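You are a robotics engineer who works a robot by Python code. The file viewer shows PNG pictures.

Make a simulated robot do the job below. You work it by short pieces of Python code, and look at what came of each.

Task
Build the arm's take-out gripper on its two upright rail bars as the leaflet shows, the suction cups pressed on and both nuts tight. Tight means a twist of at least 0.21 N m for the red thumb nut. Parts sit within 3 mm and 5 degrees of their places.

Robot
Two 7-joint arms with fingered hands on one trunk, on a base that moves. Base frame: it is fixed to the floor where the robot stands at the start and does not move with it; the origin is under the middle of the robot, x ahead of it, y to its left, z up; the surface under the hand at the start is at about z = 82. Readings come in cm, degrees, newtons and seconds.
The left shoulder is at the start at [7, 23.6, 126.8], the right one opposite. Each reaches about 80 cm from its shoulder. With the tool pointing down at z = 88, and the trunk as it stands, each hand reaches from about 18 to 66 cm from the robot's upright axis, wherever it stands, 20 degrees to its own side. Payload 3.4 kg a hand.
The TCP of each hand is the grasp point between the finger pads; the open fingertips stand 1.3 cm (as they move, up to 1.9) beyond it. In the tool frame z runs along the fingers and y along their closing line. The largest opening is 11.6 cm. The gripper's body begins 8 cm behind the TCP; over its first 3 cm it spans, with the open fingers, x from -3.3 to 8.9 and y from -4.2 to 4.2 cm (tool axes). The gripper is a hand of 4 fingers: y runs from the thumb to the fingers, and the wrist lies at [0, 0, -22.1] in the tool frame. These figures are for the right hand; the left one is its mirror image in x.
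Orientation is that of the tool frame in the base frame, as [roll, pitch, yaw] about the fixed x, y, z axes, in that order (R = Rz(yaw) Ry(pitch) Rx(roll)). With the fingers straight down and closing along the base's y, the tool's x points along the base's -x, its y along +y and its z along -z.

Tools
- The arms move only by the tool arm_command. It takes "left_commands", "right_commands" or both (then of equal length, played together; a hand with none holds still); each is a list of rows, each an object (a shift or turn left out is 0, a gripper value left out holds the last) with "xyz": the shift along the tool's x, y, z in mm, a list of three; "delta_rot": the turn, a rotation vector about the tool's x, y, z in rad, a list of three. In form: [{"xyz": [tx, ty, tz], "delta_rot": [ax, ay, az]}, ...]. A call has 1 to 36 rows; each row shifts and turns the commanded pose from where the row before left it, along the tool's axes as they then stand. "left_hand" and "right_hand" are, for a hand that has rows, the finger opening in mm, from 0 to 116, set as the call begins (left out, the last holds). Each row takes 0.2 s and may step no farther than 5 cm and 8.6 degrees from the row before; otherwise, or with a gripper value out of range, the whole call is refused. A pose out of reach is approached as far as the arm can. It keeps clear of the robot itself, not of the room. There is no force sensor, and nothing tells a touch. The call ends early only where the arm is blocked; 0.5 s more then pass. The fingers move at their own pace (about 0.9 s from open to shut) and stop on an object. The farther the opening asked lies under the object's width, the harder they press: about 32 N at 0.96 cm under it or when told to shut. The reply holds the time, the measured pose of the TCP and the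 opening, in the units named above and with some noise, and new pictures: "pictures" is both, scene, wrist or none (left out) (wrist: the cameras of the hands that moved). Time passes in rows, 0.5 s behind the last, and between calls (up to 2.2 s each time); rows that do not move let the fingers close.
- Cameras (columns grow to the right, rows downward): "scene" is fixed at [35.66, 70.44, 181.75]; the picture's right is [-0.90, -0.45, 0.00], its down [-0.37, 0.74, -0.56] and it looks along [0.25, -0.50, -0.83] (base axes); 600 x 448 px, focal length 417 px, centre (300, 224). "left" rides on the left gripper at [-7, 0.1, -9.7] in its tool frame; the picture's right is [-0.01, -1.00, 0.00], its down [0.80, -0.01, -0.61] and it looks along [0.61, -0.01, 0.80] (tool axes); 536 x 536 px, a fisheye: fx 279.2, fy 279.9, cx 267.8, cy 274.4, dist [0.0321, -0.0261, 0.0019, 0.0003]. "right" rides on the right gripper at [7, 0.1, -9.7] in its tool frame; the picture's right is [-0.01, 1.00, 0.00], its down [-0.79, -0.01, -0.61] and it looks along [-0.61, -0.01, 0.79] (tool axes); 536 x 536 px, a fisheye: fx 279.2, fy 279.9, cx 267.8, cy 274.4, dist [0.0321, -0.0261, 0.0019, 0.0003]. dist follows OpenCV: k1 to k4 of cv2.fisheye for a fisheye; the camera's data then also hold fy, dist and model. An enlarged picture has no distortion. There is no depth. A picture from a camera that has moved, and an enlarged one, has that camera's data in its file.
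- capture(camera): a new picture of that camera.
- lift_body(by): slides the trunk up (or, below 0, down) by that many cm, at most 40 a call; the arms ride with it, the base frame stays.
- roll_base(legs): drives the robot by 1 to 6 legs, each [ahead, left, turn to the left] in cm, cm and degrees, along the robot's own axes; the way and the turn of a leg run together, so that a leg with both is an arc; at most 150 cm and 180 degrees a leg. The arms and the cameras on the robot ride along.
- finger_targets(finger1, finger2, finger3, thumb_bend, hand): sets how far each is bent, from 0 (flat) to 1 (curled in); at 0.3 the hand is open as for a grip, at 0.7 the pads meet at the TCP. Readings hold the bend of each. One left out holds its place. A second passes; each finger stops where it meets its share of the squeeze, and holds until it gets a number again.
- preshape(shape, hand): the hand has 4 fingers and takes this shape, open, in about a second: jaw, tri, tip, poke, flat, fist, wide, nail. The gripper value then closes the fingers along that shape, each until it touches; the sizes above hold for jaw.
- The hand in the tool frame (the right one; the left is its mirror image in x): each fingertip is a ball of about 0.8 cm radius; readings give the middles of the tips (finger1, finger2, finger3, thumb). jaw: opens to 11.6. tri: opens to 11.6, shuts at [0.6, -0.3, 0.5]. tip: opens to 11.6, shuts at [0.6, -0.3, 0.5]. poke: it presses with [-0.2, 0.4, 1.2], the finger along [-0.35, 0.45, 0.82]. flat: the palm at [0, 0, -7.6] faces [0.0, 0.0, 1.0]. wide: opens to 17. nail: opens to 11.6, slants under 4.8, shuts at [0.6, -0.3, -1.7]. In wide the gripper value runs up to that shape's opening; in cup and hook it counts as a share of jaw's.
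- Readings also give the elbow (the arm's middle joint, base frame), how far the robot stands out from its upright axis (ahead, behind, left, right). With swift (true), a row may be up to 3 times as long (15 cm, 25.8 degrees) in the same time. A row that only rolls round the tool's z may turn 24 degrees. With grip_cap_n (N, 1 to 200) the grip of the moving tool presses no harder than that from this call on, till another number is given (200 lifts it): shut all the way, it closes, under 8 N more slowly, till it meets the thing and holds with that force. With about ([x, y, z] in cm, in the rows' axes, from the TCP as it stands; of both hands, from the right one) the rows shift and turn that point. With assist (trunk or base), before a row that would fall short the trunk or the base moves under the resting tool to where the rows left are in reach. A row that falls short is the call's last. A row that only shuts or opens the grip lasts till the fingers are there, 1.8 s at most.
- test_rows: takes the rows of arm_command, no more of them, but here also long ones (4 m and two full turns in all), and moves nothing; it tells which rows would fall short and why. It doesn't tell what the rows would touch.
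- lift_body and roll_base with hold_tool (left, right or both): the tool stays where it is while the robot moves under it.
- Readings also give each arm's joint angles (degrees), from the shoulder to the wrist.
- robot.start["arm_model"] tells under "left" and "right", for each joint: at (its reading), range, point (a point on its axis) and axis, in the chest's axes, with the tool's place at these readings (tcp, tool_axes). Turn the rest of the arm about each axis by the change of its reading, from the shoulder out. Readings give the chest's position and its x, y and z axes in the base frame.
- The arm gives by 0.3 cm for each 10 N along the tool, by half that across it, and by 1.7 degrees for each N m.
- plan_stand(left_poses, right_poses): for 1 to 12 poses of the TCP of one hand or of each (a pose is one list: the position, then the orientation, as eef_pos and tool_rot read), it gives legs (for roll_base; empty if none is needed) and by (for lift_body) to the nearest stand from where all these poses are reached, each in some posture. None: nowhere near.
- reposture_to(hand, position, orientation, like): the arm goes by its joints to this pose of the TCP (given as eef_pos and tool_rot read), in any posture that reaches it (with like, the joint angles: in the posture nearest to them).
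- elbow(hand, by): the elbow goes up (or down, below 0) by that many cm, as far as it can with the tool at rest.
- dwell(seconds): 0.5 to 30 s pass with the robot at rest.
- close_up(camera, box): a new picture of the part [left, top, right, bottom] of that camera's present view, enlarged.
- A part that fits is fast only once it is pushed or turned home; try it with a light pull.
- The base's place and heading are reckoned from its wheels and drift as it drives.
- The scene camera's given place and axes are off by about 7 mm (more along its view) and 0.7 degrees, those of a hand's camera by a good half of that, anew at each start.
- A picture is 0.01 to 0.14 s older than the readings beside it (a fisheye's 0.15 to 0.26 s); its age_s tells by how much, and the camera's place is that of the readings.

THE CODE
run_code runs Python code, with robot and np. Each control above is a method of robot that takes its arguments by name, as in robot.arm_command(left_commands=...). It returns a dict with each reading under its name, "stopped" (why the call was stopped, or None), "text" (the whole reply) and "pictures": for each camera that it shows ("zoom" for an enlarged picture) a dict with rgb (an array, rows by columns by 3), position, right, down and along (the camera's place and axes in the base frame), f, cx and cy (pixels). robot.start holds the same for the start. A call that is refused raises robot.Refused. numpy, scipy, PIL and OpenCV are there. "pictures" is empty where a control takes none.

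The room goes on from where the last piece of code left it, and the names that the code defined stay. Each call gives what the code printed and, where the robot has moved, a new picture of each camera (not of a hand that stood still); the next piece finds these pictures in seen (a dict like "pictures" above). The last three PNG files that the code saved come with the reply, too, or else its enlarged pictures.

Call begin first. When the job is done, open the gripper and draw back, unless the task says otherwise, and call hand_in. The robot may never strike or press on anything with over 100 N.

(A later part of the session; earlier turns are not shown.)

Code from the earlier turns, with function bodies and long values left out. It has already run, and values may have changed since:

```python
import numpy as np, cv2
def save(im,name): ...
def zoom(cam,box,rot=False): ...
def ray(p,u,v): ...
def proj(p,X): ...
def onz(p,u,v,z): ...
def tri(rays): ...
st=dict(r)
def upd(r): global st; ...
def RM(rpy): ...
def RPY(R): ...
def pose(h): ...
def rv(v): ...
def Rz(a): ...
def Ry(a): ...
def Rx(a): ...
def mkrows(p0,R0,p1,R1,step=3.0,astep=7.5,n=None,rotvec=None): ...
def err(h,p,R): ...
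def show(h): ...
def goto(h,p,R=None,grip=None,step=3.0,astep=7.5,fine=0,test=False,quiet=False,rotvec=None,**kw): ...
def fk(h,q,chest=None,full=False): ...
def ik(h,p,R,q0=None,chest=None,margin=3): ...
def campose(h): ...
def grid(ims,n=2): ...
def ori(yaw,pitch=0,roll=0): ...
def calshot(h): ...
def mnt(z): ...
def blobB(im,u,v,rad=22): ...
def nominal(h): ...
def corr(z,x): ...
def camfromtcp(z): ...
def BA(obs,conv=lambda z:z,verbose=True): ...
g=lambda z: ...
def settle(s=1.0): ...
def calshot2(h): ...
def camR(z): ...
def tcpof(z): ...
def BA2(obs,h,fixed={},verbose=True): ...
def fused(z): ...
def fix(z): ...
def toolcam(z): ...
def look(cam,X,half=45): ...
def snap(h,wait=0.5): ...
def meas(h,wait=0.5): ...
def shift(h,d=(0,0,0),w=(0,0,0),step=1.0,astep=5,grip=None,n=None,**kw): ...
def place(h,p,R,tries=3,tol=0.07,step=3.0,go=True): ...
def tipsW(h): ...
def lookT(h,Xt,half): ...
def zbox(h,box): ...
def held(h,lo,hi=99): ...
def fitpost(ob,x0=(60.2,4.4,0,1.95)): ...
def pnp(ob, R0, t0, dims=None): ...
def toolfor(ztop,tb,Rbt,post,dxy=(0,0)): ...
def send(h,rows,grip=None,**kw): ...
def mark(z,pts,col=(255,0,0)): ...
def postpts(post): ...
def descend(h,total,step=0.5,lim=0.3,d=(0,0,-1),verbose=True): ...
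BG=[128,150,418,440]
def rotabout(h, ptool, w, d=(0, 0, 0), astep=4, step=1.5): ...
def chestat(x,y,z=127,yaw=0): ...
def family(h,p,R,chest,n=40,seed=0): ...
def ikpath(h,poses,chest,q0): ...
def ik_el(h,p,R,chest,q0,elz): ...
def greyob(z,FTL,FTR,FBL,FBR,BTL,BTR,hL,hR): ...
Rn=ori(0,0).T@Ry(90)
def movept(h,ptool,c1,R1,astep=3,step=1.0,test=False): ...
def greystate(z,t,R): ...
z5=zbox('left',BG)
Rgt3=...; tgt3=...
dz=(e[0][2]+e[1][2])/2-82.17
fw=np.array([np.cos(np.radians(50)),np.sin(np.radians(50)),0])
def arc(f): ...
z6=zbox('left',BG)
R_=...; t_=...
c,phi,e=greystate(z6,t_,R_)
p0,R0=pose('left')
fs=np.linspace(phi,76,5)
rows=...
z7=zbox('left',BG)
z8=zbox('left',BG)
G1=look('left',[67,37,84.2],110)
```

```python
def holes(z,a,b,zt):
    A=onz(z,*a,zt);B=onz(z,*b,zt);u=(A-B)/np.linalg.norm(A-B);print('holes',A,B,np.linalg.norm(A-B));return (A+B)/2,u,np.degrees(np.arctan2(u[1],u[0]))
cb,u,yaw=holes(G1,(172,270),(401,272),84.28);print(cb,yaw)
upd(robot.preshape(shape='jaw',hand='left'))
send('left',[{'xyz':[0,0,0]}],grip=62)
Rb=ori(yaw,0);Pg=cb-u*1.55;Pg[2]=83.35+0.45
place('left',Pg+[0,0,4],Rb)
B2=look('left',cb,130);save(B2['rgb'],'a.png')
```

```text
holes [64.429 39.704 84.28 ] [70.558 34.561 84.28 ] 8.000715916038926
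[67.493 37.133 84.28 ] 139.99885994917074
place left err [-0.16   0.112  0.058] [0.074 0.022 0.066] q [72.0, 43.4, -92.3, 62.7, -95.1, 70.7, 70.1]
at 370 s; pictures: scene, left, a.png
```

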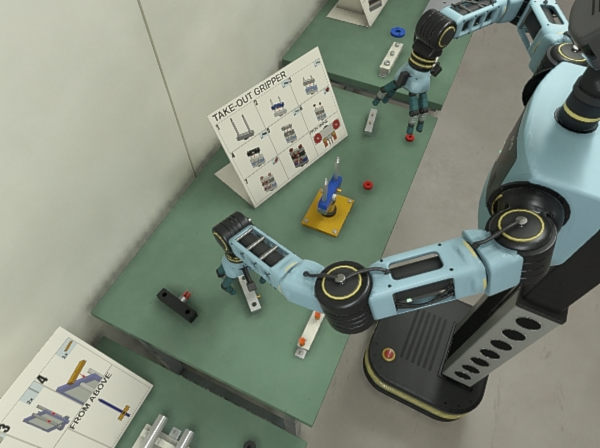

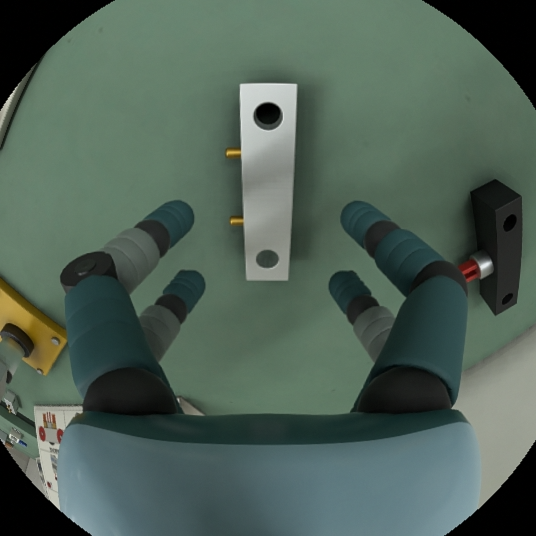

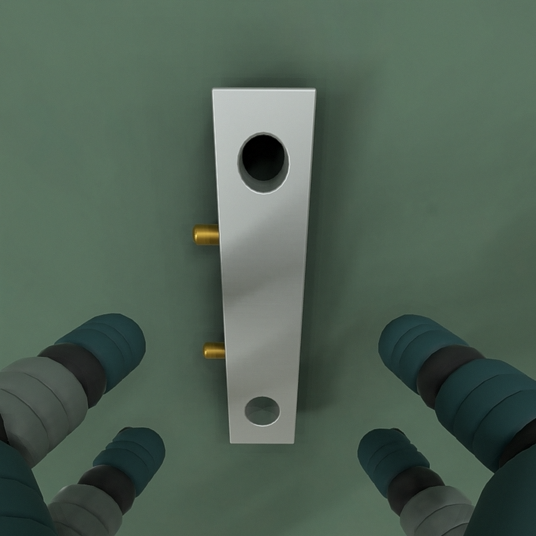

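```python
cb2,u2,yaw2=holes(B2,(263,162),(262,410),84.28);print(cb2,yaw2)
cb=(cb+cb2)/2;Pg=cb-u*1.55;Pg[2]=83.35+0.45
place('left',Pg,Rb,step=1,tol=0.1)
a=snap('left',0)
send('left',[{'xyz':[0,0,0]}]*2,grip=44)
send('left',[{'xyz':[0,0,0]}],grip=0,grip_cap_n=30);settle();print(st['left_fingertips'],st['left_grip_width'])
BX=[140,70,410,340]
z0=zbox('left',BX)
shift('left',[0,0,0.8],step=0.4);settle(4)
z1=zbox('left',BX);print(st['left_fingertips'],st['left_grip_width'])
save(grid([a,z0,z1],3),'a.png')
```

```text
holes [64.513 39.633 84.28 ] [70.583 34.542 84.28 ] 7.921296539980469
[67.548 37.087 84.28 ] 140.01311532651107
place left err [ 0.061 -0.076  0.081] [ 0.13  -0.083  0.063] q [67.8, 39.5, -92.5, 55.5, -95.0, 66.6, 67.1]
[[-1.83, 1.88, 0.4], [1.93, 1.84, 0.34], [1.88, -1.71, 0.45], [-1.94, -1.71, 0.32]] 2.28
[[-1.92, 1.86, 0.44], [1.93, 1.84, 0.34], [1.88, -1.71, 0.45], [-1.94, -1.71, 0.32]] 2.29
at 385 s; pictures: scene, left, a.png
```

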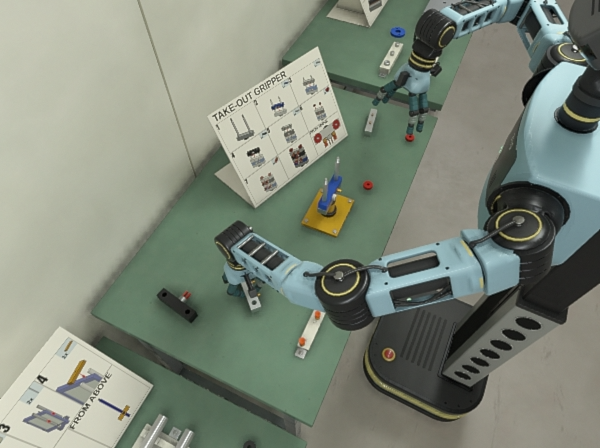

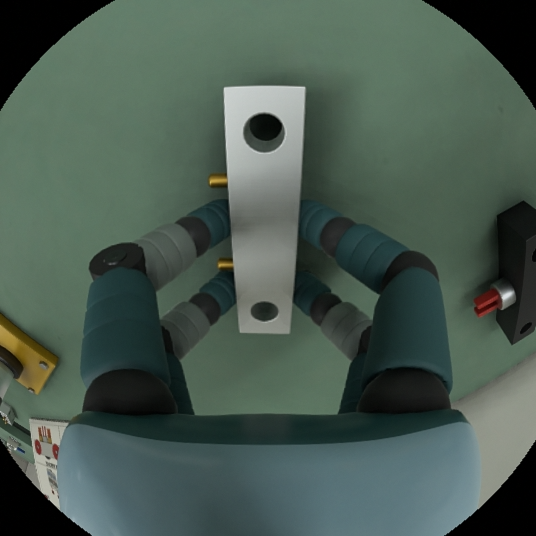

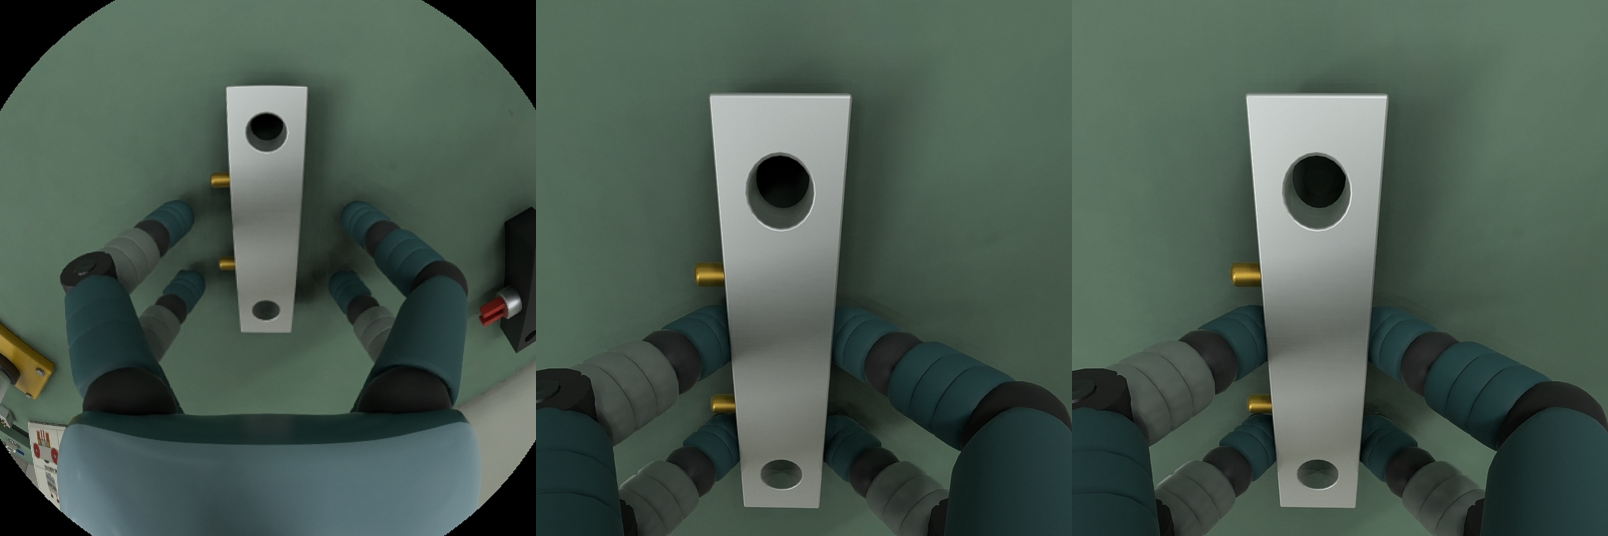

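```python
def topob(z,NF,NB,FF,FB,hN,hF):
    m=[(-1.25,5.5,0),(1.25,5.5,0),(-1.25,-5.5,0),(1.25,-5.5,0),(0,4,0),(0,-4,0)]
    return [(z,a,b) for a,b in zip(m,[NF,NB,FF,FB,hN,hF]) if b is not None]
R0t=ori(90,0).T
tb,Rbt=pnp(topob(toolcam(z1),(174,95),(316,94),(208,507),(282,508),(245,191),(245,474))+[(toolcam(z1),(0,4,-2.1),(247,181))],R0t,[-1.55,0,-0.5])
post=np.array([60.19,4.43,0,2.0])
P1,R1=toolfor(105.1,tb,Rbt,post);print(P1,RPY(R1))
shift('left',[0,0,4],step=1);held('left',2.0)
goto('left',[64,28,100],ori(110),step=1.5,astep=4);held('left',2.0)
goto('left',[61,20,107.5],R1,step=1.5,astep=4);held('left',2.0)
goto('left',P1+[0,0,2],R1,step=1.5);held('left',2.0)
place('left',P1,R1,step=1)
z4=zbox('left',BX);za=look('right',[60.2,4.3,103],50);zp=look('left',[60.2,4.4,83.5],80)
save(grid([z4,za,mark(zp,postpts(post))],3),'a.png')
```

```text
pnp t [-1.451  0.156 -0.642] rot [0.905 0.345 0.075] dims [] sd [0.008 0.011 0.038 0.665 0.409 0.121] res [ 1.1  0.1 -1.3  2.2  0.4  0.   0.   0.2 -0.1 -0.5  0.2  1.9  0.  -4. ]
[ 60.388   2.99  104.447] [179.095   0.345 -87.928]
goto left err [-0.08 -0.03 -0.13] [-0.128  0.06  -0.2  ] q [82.9, 50.8, -88.8, 92.4, -94.9, 85.7, 61.7] w 2.3
goto left err [-0.13  0.09  0.27] [0.042 0.106 0.073] q [89.3, 43.4, -85.5, 99.5, -89.4, 94.6, 57.9] w 2.3
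goto left err [ 0.158  0.21  -0.183] [0.042 0.106 0.073] q [89.4, 13.9, -86.1, 84.0, -90.4, 94.1, 71.9] w 2.26
place left err [0.103 0.002 0.002] [ 0.044 -0.083  0.018] q [87.5, 14.3, -87.5, 84.4, -91.9, 92.2, 71.8]
at 400 s; pictures: scene, left, a.png
```

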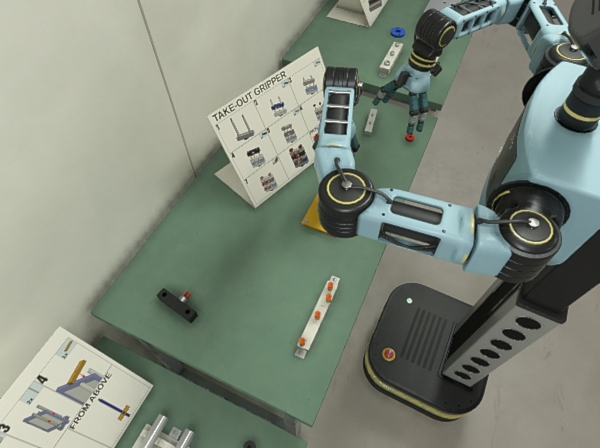

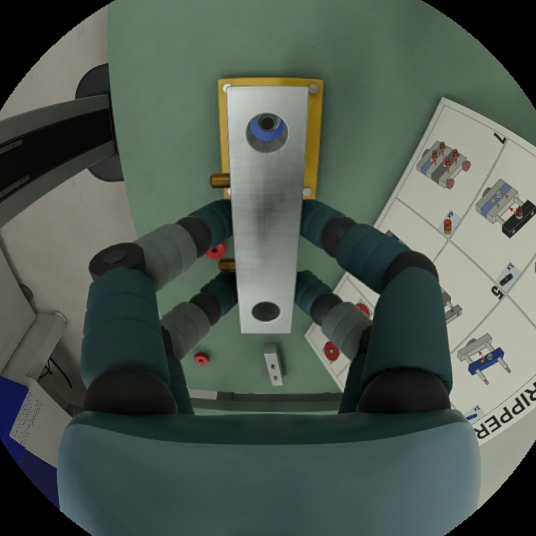

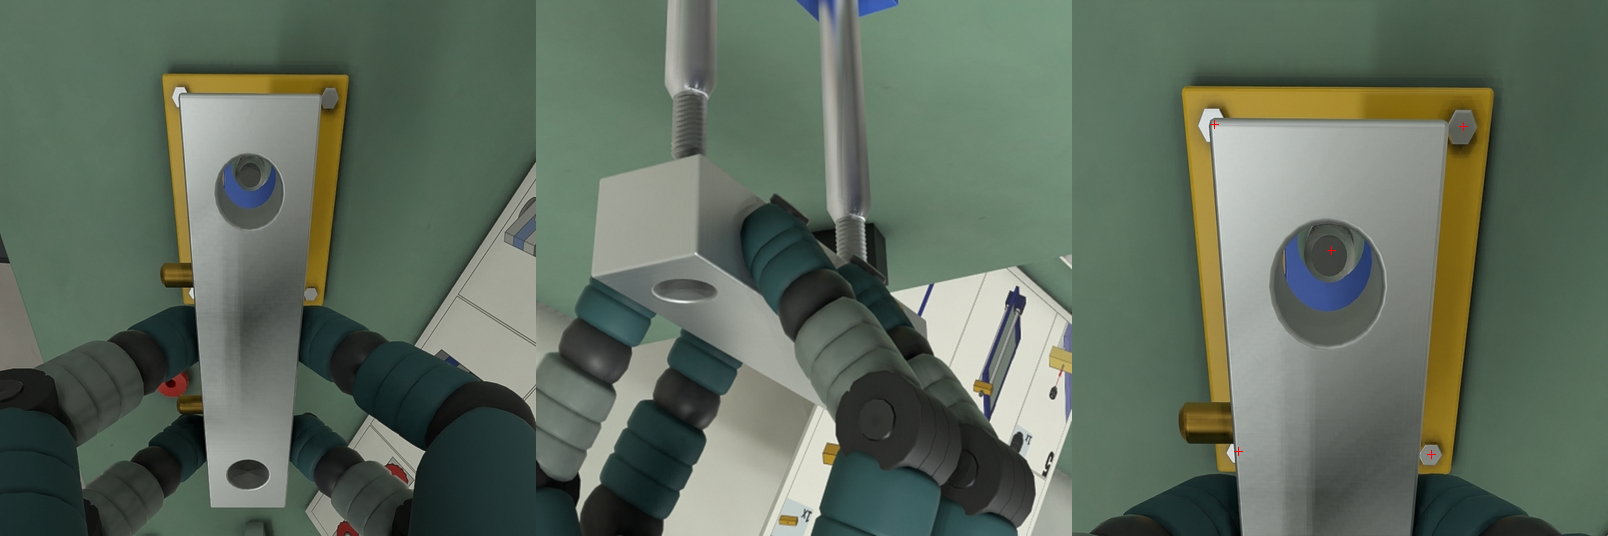

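```python
ok=descend('left',2.0,0.5,0.35)
settle(0.5);z4=zbox('left',BX)
if ok: ok=descend('left',3.0,0.5,0.4)
settle(0.5);z5=zbox('left',BX);za=look('right',[60.2,4.3,100],60)
save(grid([z4,z5,za],3),'a.png')
```

```text
cmd 0.50 lag -0.03 [ 60.2    3.02 103.97] [0. 0. 0.] 2.27
cmd 1.00 lag 0.03 [ 60.12   2.98 103.53] [ 0.1    0.003 -0.   ] 2.27
cmd 1.50 lag -0.04 [ 60.32   3.08 102.96] [ 0.1    0.003 -0.   ] 2.27
cmd 2.00 lag -0.03 [ 60.36   2.88 102.47] [0. 0. 0.] 2.27
cmd 0.50 lag 0.11 [ 60.38   3.01 102.08] [ 0.003 -0.1   -0.001] 2.28
cmd 1.00 lag -0.09 [ 60.38   3.05 101.38] [ 0.1    0.003 -0.   ] 2.28
cmd 1.50 lag -0.04 [ 60.25   3.14 100.93] [-0.   0.  -0.1] 2.28
cmd 2.00 lag 0.01 [ 60.27   3.01 100.48] [ 0.003 -0.1   -0.101] 2.28
cmd 2.50 lag -0.14 [60.32  2.97 99.83] [0. 0. 0.] 2.28
cmd 3.00 lag -0.21 [60.31  2.97 99.26] [-0.   0.   0.1] 2.28
at 408 s; pictures: scene, left, a.png
```

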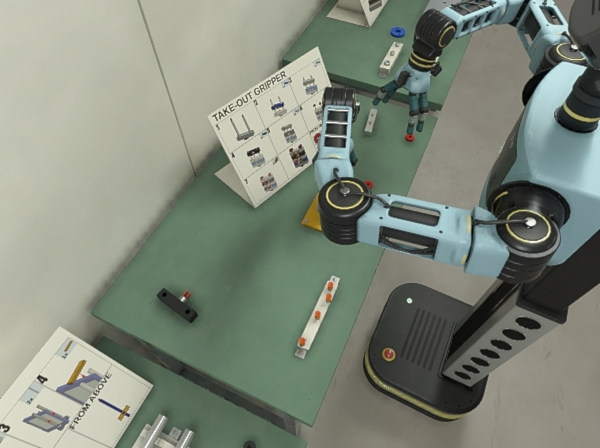

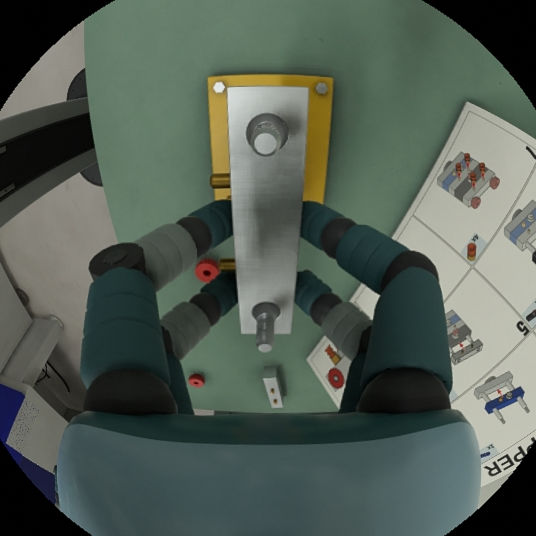

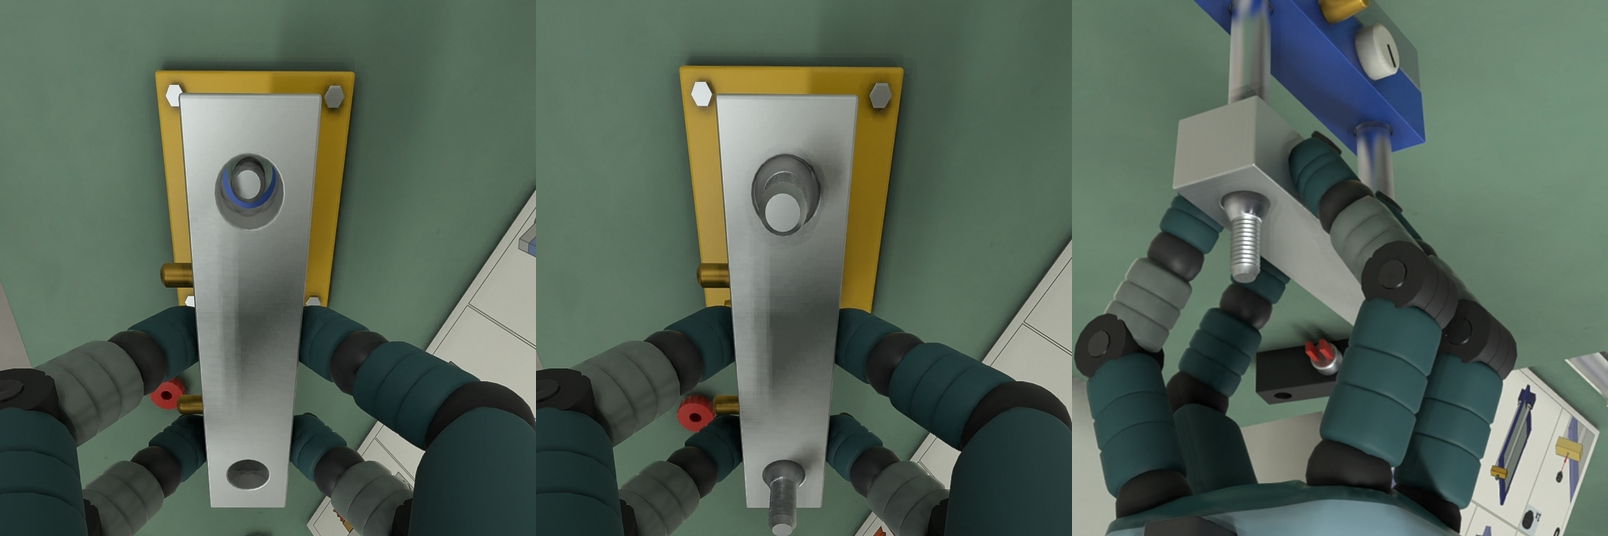

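```python
ok=descend('left',3.6,0.9,0.4)
if ok: ok=descend('left',st['left_eef_pos'][2]-94.65,0.35,0.3)
settle(0.5);za=look('right',[60.2,2,96],55);show('left')
save(grid([za],1),'a.png')
```

```text
cmd 0.90 lag 0.20 [60.34  3.05 98.56] [-0.004  0.1    0.101] 2.28
cmd 1.80 lag 0.22 [60.19  3.03 97.68] [-0.  -0.   0.1] 2.28
cmd 2.70 lag 0.25 [60.24  2.88 96.81] [-0.004  0.1    0.101] 2.28
cmd 3.60 lag 0.08 [60.19  3.07 95.74] [-0.  -0.   0.1] 2.28
cmd 0.35 lag 0.14 [60.36  3.04 95.53] [0. 0. 0.] 2.28
cmd 0.70 lag 0.32 [60.16  2.85 95.36] [ 0.2    0.007 -0.2  ] 2.28
held up
left [60.16, 2.85, 95.33] [179.1, 0.5, -88.0] w 2.28 q [79.4, 13.1, -93.4, 81.1, -98.7, 83.3, 70.7] elb [47.01, 30.18, 121.68] chest [13.55, 2.71, 127.11]
at 415 s; pictures: scene, left, a.png
```

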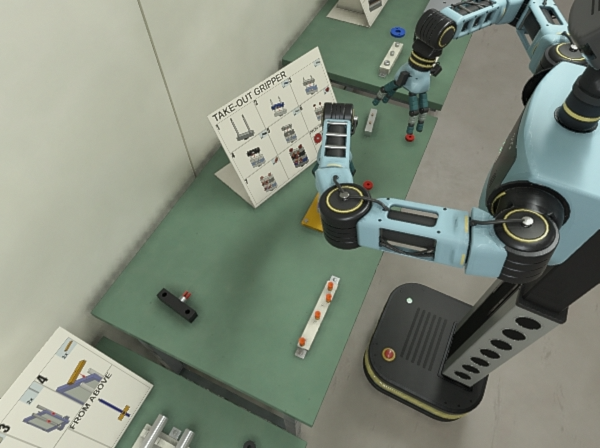

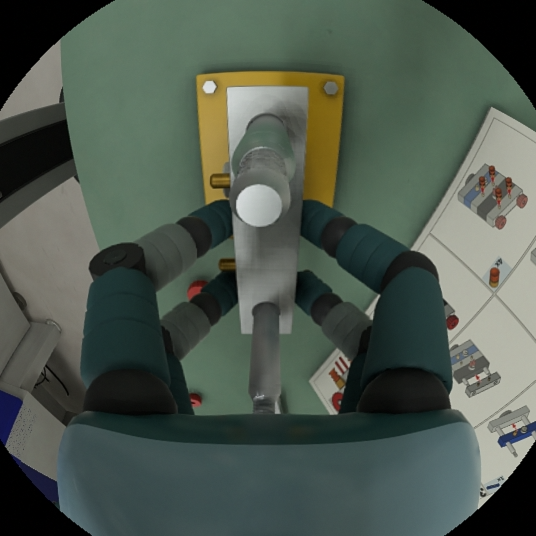

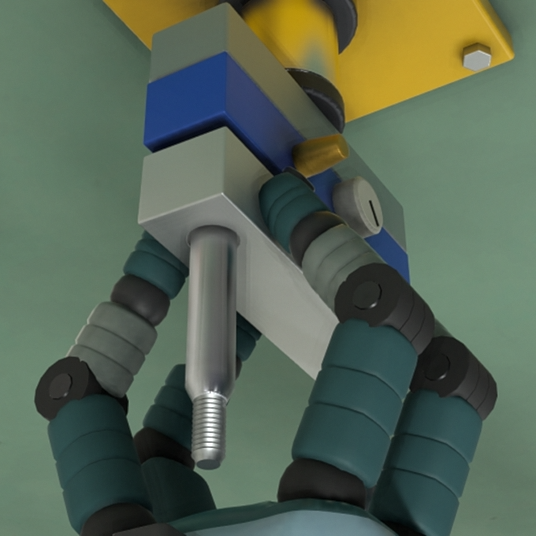

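```python
ok=descend('left',0.5,0.25,0.35)
settle(0.5);za=look('right',[60.2,2,95],45);show('left')
save(grid([za],1),'a.png')
```

```text
cmd 0.25 lag -0.09 [60.24  3.05 94.99] [-0.1   -0.004  0.1  ] 2.28
cmd 0.50 lag -0.17 [60.21  3.05 94.66] [-0.096 -0.104  0.099] 2.28
left [60.21, 3.05, 94.65] [179.2, 0.2, -88.0] w 2.28 q [79.0, 13.2, -93.7, 81.3, -99.3, 82.7, 70.9] elb [46.67, 29.95, 121.6] chest [13.58, 2.71, 127.12]
at 417 s; pictures: scene, left, a.png
```

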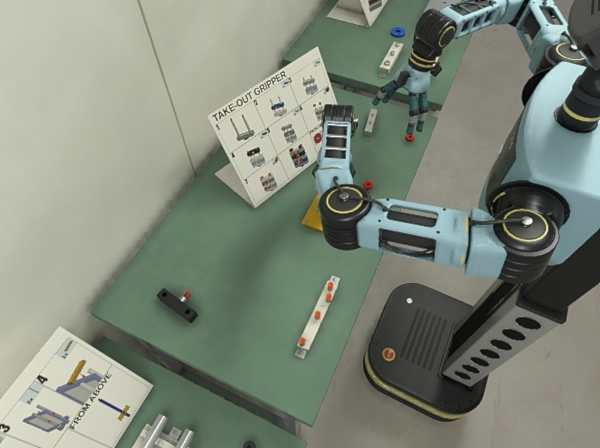

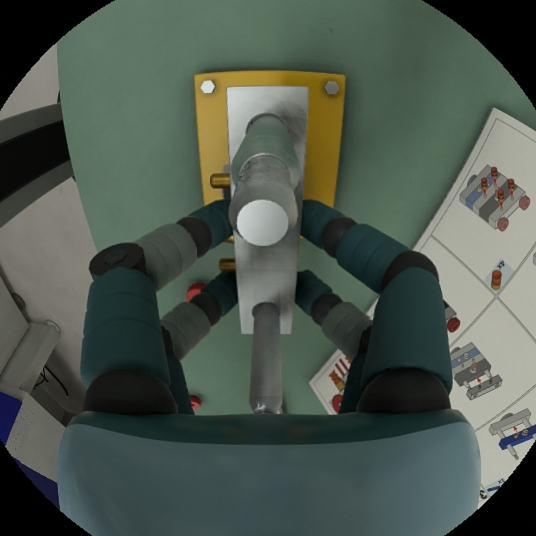

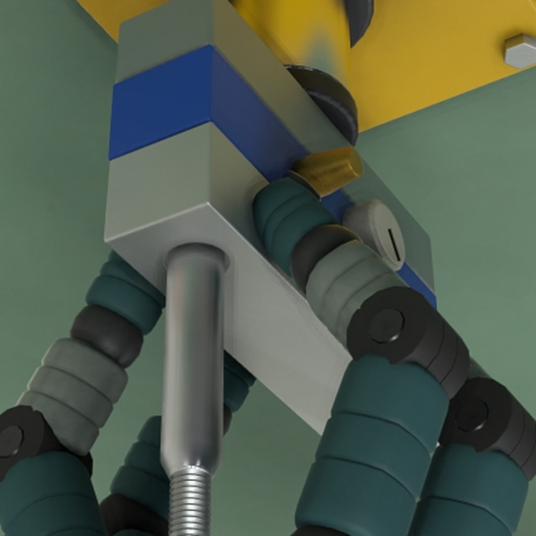

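```python
send('left',[{'xyz':[0,0,0]}]*3,grip=60);settle(0.5)
shift('left',[0,0,3],step=0.5)
shift('left',[0,0,10],step=1.5)
goto('left',[62,30,106],ori(40))
goto('right',[47,-22,112],ori(45,5))
upd(robot.roll_base(legs=[[10,5,0]]));print(st['robot x, y, heading'])
goto('left',[79,46,95],ori(0,15));settle()
N1=look('left',[82.2,47.5,84.5],120);save(N1['rgb'],'a.png')
```

```text
goto left err [ 0.31  0.48 -0.19] [ 0.089  0.205 -0.1  ] q [86.4, 57.2, -83.1, 100.1, -91.4, 93.9, -7.4] w 5.99
goto right err [-0.01 -0.14  0.02] [-0.282 -0.282 -0.035] q [92.6, 80.2, -76.5, 137.5, 101.3, -95.4, -76.5] w 11.59
[22.83, 8.14, 0.0]
goto left err [-0.05  0.    0.03] [ 0.193 -0.1    0.252] q [74.1, 62.8, -87.0, 84.6, -102.3, 64.4, -66.0] w 5.99
at 431 s; pictures: scene, right, left, a.png
```

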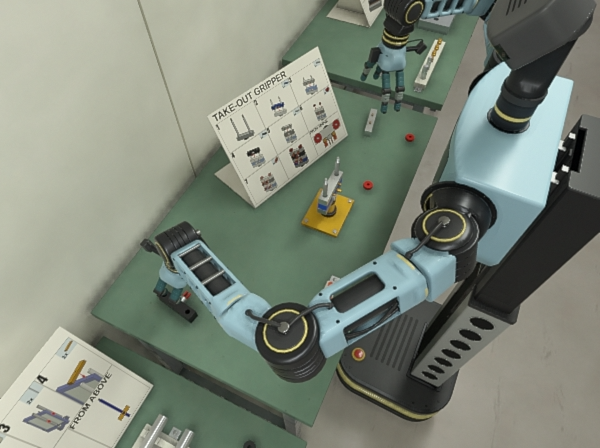

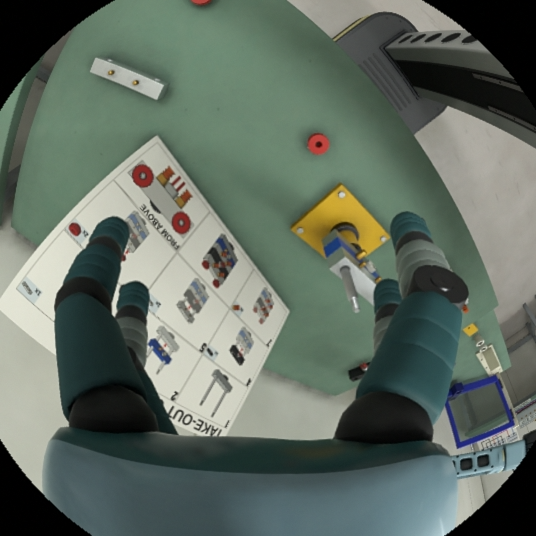

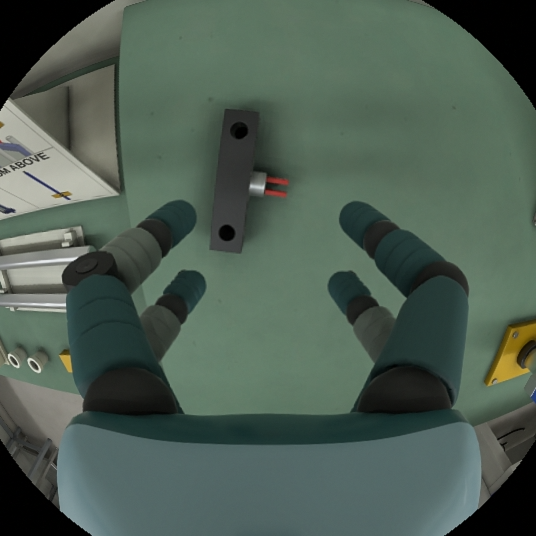

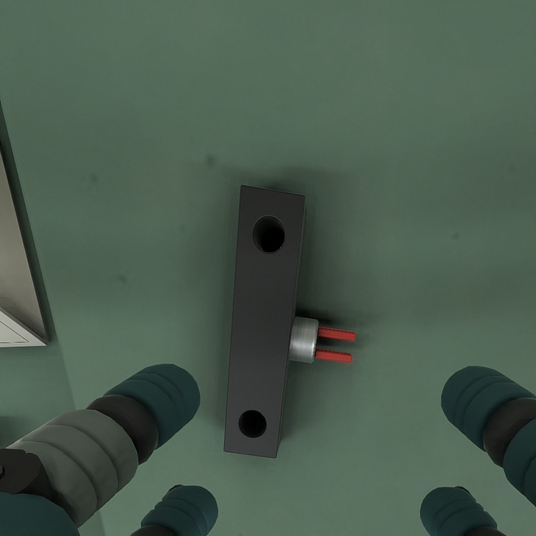

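```python
for zt in [84.6,84.8,85.0]: cb,u,yaw=holes(N1,(252,423),(268,234),zt);print(cb,yaw)
cb,u,yaw=holes(N1,(252,423),(268,234),84.8)
goto('left',[80,47,94],ori(85))
Rb=ori(yaw,0);Pg=cb.copy();Pg[2]=84.8-0.85+0.45
goto('left',Pg+[0,0,4],Rb,test=True)
place('left',Pg+[0,0,4],Rb,tol=0.12)
N2=look('left',cb,130);save(N2['rgb'],'a.png')
```

```text
holes [77.6   49.258 84.6  ] [85.645 48.143 84.6  ] 8.122579656852135
[81.623 48.701 84.6  ] 172.10653892029518
holes [77.649 49.229 84.8  ] [85.621 48.124 84.8  ] 8.048074172322579
[81.635 48.677 84.8  ] 172.1065389202952
holes [77.698 49.2   85.   ] [85.596 48.105 85.   ] 7.973568687793036
[81.647 48.653 85.   ] 172.10653892029524
holes [77.649 49.229 84.8  ] [85.621 48.124 84.8  ] 8.048074172322579
goto left err [-0.18 -0.05  0.1 ] [-0.316 -0.173 -0.101] q [75.3, 47.2, -85.1, 58.2, -95.7, 79.7, 6.2] w 5.99
every row is in reach
left fingertips at the last pose, as now bent (base frame): [[79.2, 45.1, 88.0], [82.9, 44.6, 88.0], [84.0, 52.1, 88.0], [80.2, 52.7, 88.1]]
place left err [-0.029 -0.025 -0.062] [ 0.039 -0.105 -0.103] q [69.8, 37.1, -82.6, 37.2, -95.9, 74.3, 82.1]
at 439 s; pictures: scene, left, a.png
```

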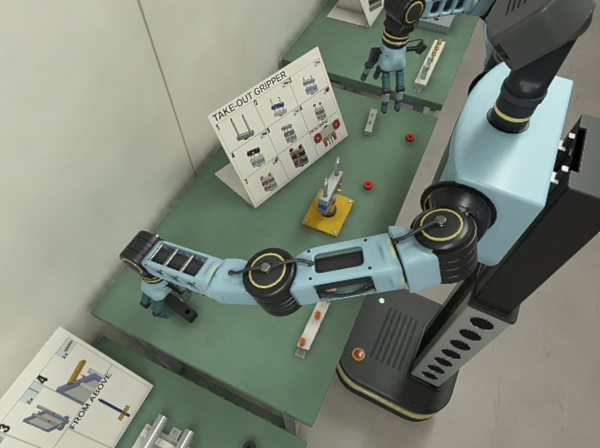

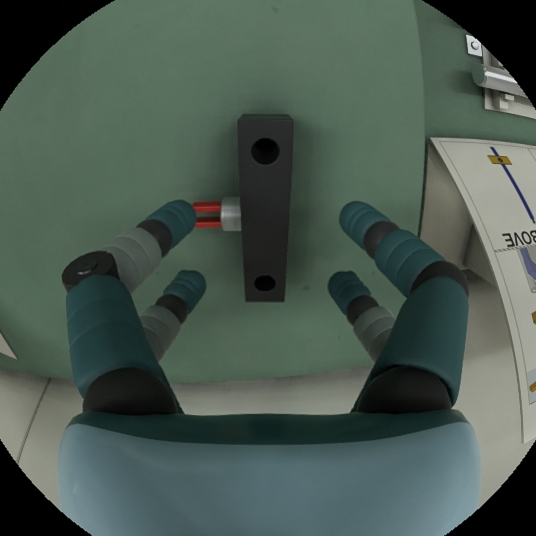

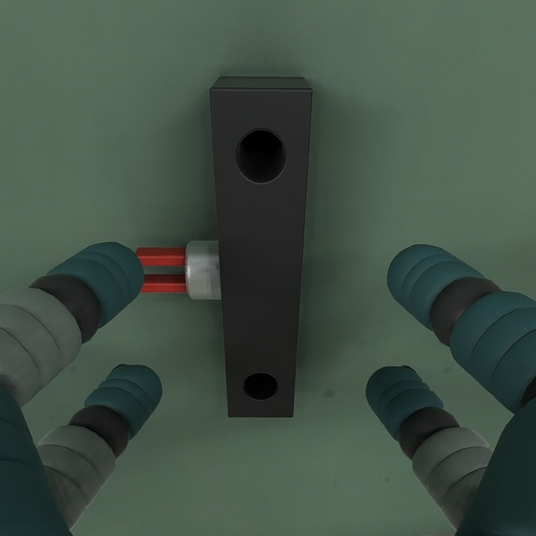

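```python
print(tri([ray(N1,252,423),ray(N2,261,156)]),tri([ray(N1,268,234),ray(N2,261,386)]))
ob=topob(N2,(210,89),(313,89),(228,417),(294,417),(261,156),(261,386))+[(N2,lambda d:(-1.25,5.5,-d[0]),(218,77)),(N2,lambda d:(1.25,5.5,-d[0]),(305,77))]
tw,Rw=pnp(ob,Rz(yaw-90),[81.6,48.7,84.9],[2.8])
cb,u,yaw2=holes(N2,(261,156),(261,386),84.95);print(cb,yaw2)
Pg=cb.copy();Pg[2]=84.95-0.9+0.45
place('left',Pg,Rb,step=1,tol=0.1)
a=snap('left',0);save(a['rgb'],'a.png')
```

```text
(array([77.744, 49.133, 85.237]), [0.035, 0.035]) (array([85.563, 48.059, 85.193]), [0.03, 0.03])
pnp t [81.659 48.569 85.258] rot [-0.088  1.105  0.067] dims [2.542] sd [0.014 0.013 0.05  0.543 0.403 0.144 0.186] res [-0.  -0.2 -0.3  0.5  1.1 -0.4 -1.  -0.4  0.3 -0.6  0.1  1.3 -0.1 -0.3  0.   0.2]
holes [77.791 49.09  84.95 ] [85.746 48.002 84.95 ] 8.028282312097122
[81.769 48.546 84.95 ] 172.211944118434
place left err [-0.028 -0.056 -0.021] [ 0.062 -0.124  0.025] q [66.8, 22.7, -75.0, 11.2, -99.7, 70.2, 69.4]
at 444 s; pictures: scene, left, a.png
```

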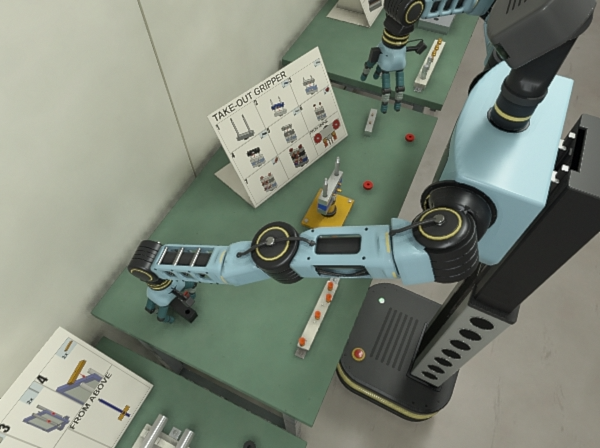

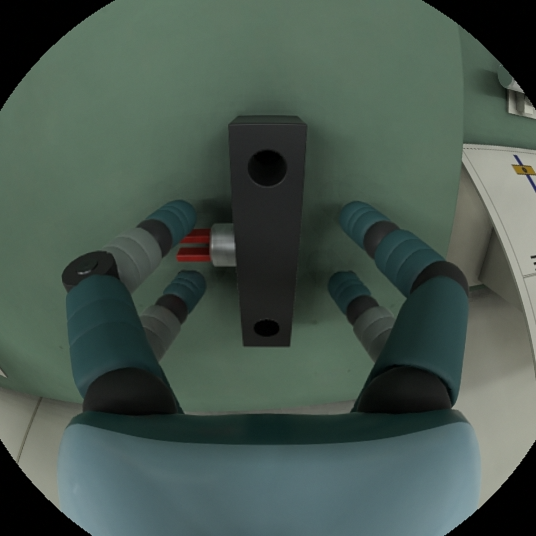

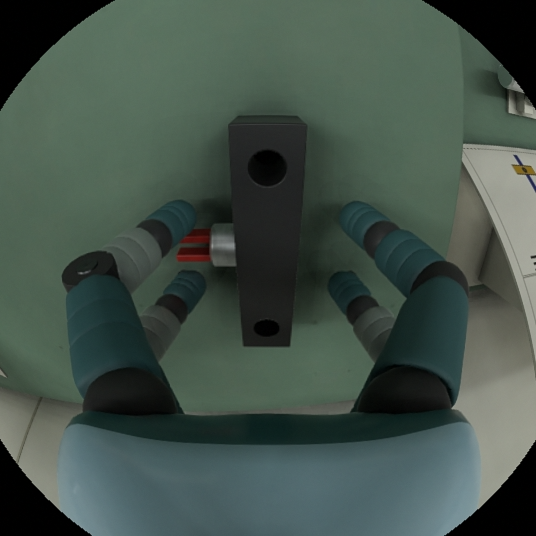

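```python
shift('left',[-0.13,0.02,0.2])
send('left',[{'xyz':[0,0,0]}]*2,grip=44)
send('left',[{'xyz':[0,0,0]}],grip=0,grip_cap_n=30);settle();print(st['left_fingertips'],st['left_grip_width'])
BX=[135,90,405,360]
z0=zbox('left',BX)
shift('left',[0,0,0.8],step=0.4);settle(4)
z1=zbox('left',BX);print(st['left_fingertips'],st['left_grip_width'])
save(grid([z0,z1],2),'a.png')
```

```text
[[-1.89, 1.87, 0.44], [1.93, 1.69, 0.42], [1.87, -1.76, 0.39], [-1.97, -1.8, 0.31]] 2.39
[[-1.89, 1.87, 0.44], [1.93, 1.69, 0.42], [1.87, -1.76, 0.39], [-1.97, -1.8, 0.31]] 2.39
at 454 s; pictures: scene, left, a.png
```

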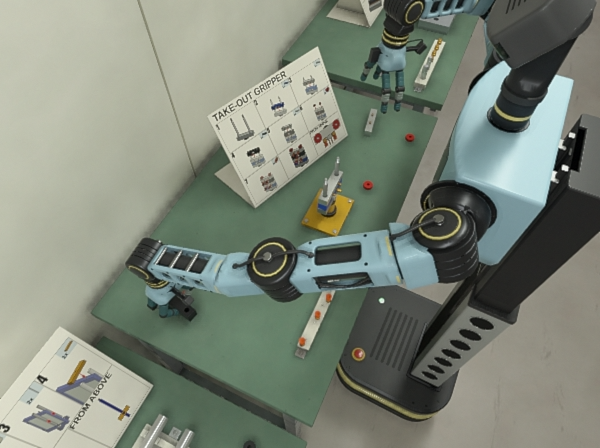

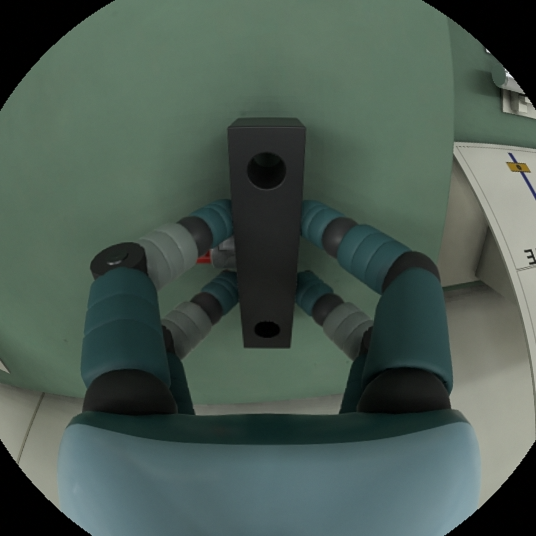

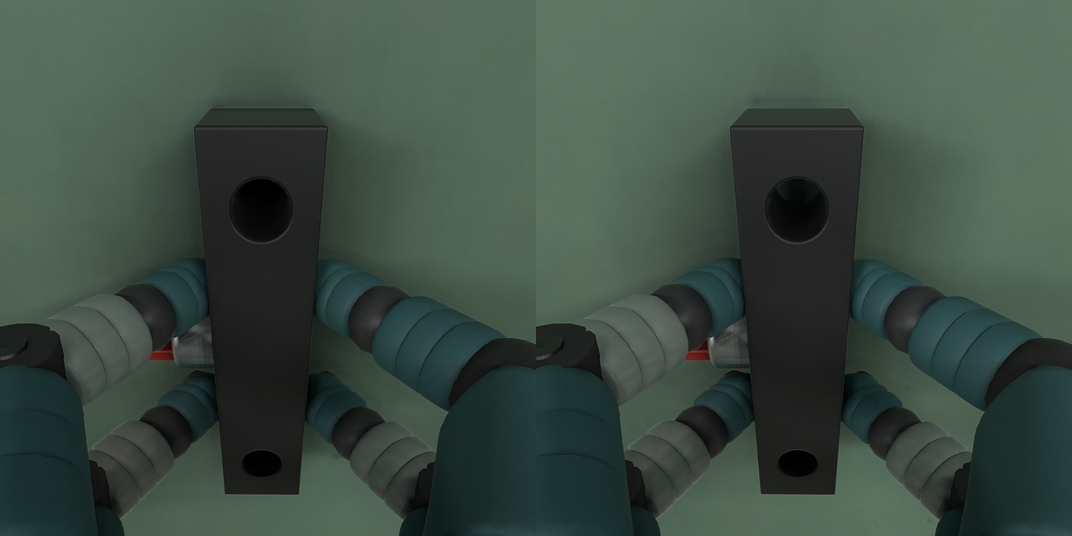

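```python
tc=toolcam(z1)
tb,Rbt=pnp(topob(tc,(194,126),(328,127),(225,494),(299,494),(261,209),(261,463))+[(tc,(-1.25,5.5,-3),(211,109)),(tc,(1.25,5.5,-3),(313,109))],R0t,[0,0,-0.5])
shift('left',[-1.5,-1,4],step=1);held('left',2.0)
goto('left',[73,36,96],ori(130),step=1.5,astep=4);held('left',2.0)
goto('left',[70,30,107],ori(92),step=1.5,astep=4);held('left',2.0)
upd(robot.roll_base(legs=[[-10,-5,0]]));held('left',2.0);print(st['robot x, y, heading'])
goto('right',[51,-15,108],ori(62,15));settle()
TRr=look('right',[60.2,4.3,101],45);Pl=look('right',[60,4,84],70)
z3=zbox('left',BX)
save(grid([z3,TRr,Pl],3),'a.png')
```

```text
pnp t [-0.124  0.048 -0.59 ] rot [ 0.403 -0.171 -0.292] dims [] sd [0.01  0.011 0.03  0.384 0.24  0.124] res [ 0.9  0.7 -0.9 -0.2  0.3 -0.5 -1.  -0.1  0.1 -0.4  0.6  1.4 -0.2 -0.4  0.2 -0.3]
goto left err [-0.02 -0.31  0.05] [-0.205  0.089 -0.1  ] q [70.7, 55.0, -80.2, 93.1, -101.6, 84.5, 77.8] w 2.39
goto left err [ 0.1   0.29 -0.04] [-0.1   -0.003  0.2  ] q [80.7, 52.5, -75.1, 105.1, -93.6, 98.6, 53.4] w 2.39
[13.14, 2.9, 0.1]
goto right err [0.13 0.18 0.13] [ 0.091  0.171 -0.048] q [84.8, 71.8, -79.6, 134.6, 92.2, -80.0, -89.2] w 11.59
at 466 s; pictures: scene, right, left, a.png
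```

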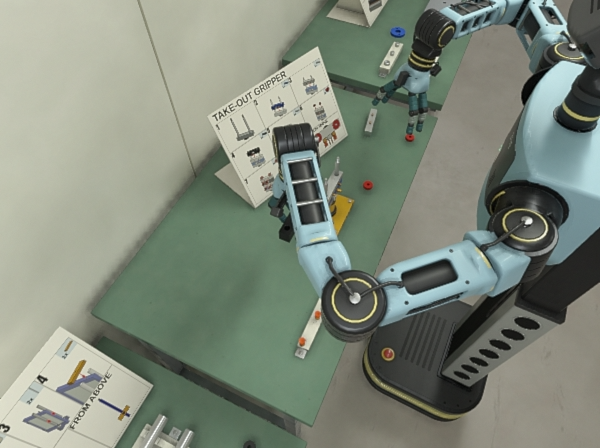

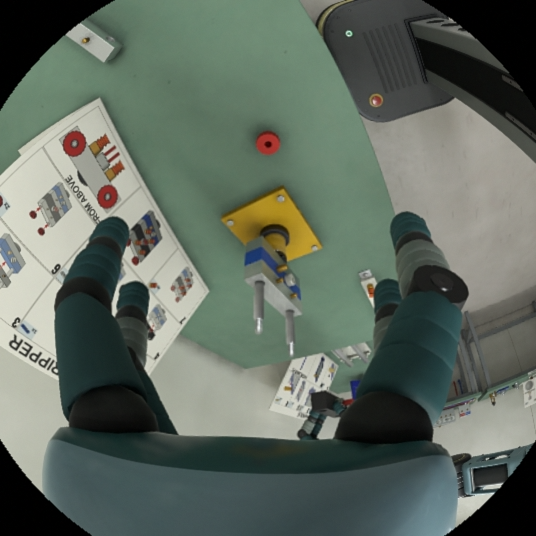

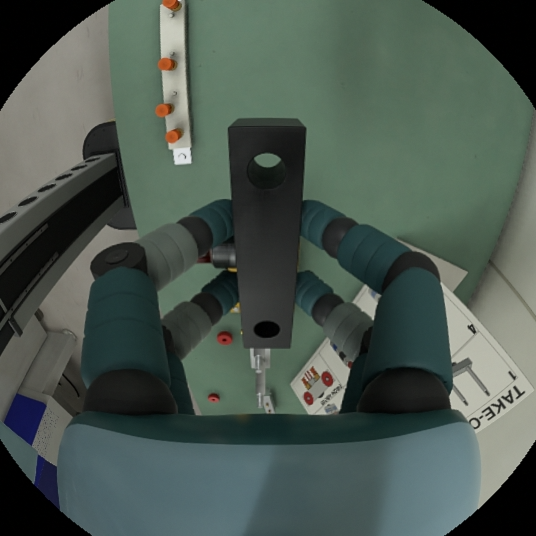

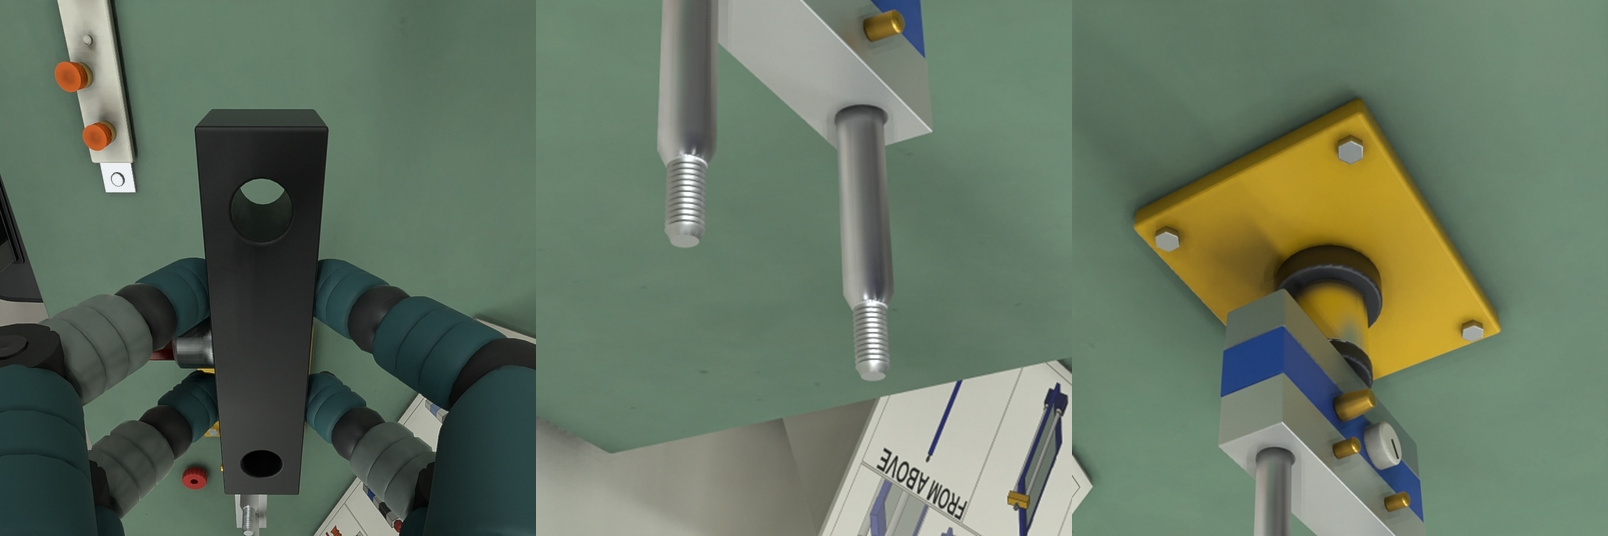

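```python
post=fitpost([(TRr,'TR',(148,241)),(TRr,'TL',(337,376)),(Pl,'C1',(279,149)),(Pl,'C3',(96,238)),(Pl,'C2',(401,329))])
post[1]+=0.08;post[3]=2.05
P1,R1=toolfor(106.0,tb,Rbt,post);print(P1,RPY(R1))
goto('left',P1+[0,0,2],R1,step=1.5);held('left',2.0)
place('left',P1,R1,step=1,tol=0.08)
z4=zbox('left',BX);za=look('right',[60.2,4.3,103.5],50);zp=look('left',[60.2,4.4,83.5],80)
save(grid([z4,za,mark(zp,postpts(post))],3),'a.png')
```

```text
post [59.948  4.28   0.002  2.174] res [ 0.009 -1.122  0.501  0.348  0.216 -0.593 -1.623  0.131  0.487  2.571  0.016  0.748]
[ 59.995   4.235 105.41 ] [179.597  -0.172 -88.242]
goto left err [-0.185 -0.205  0.17 ] [-0.083  0.401  0.257] q [83.7, 16.9, -78.2, 88.7, -96.4, 99.4, 71.9] w 2.33
place left err [-0.013  0.004  0.011] [0.011 0.172 0.057] q [82.0, 16.6, -79.6, 88.5, -97.9, 97.7, 72.0]
at 474 s; pictures: scene, left, a.png
```

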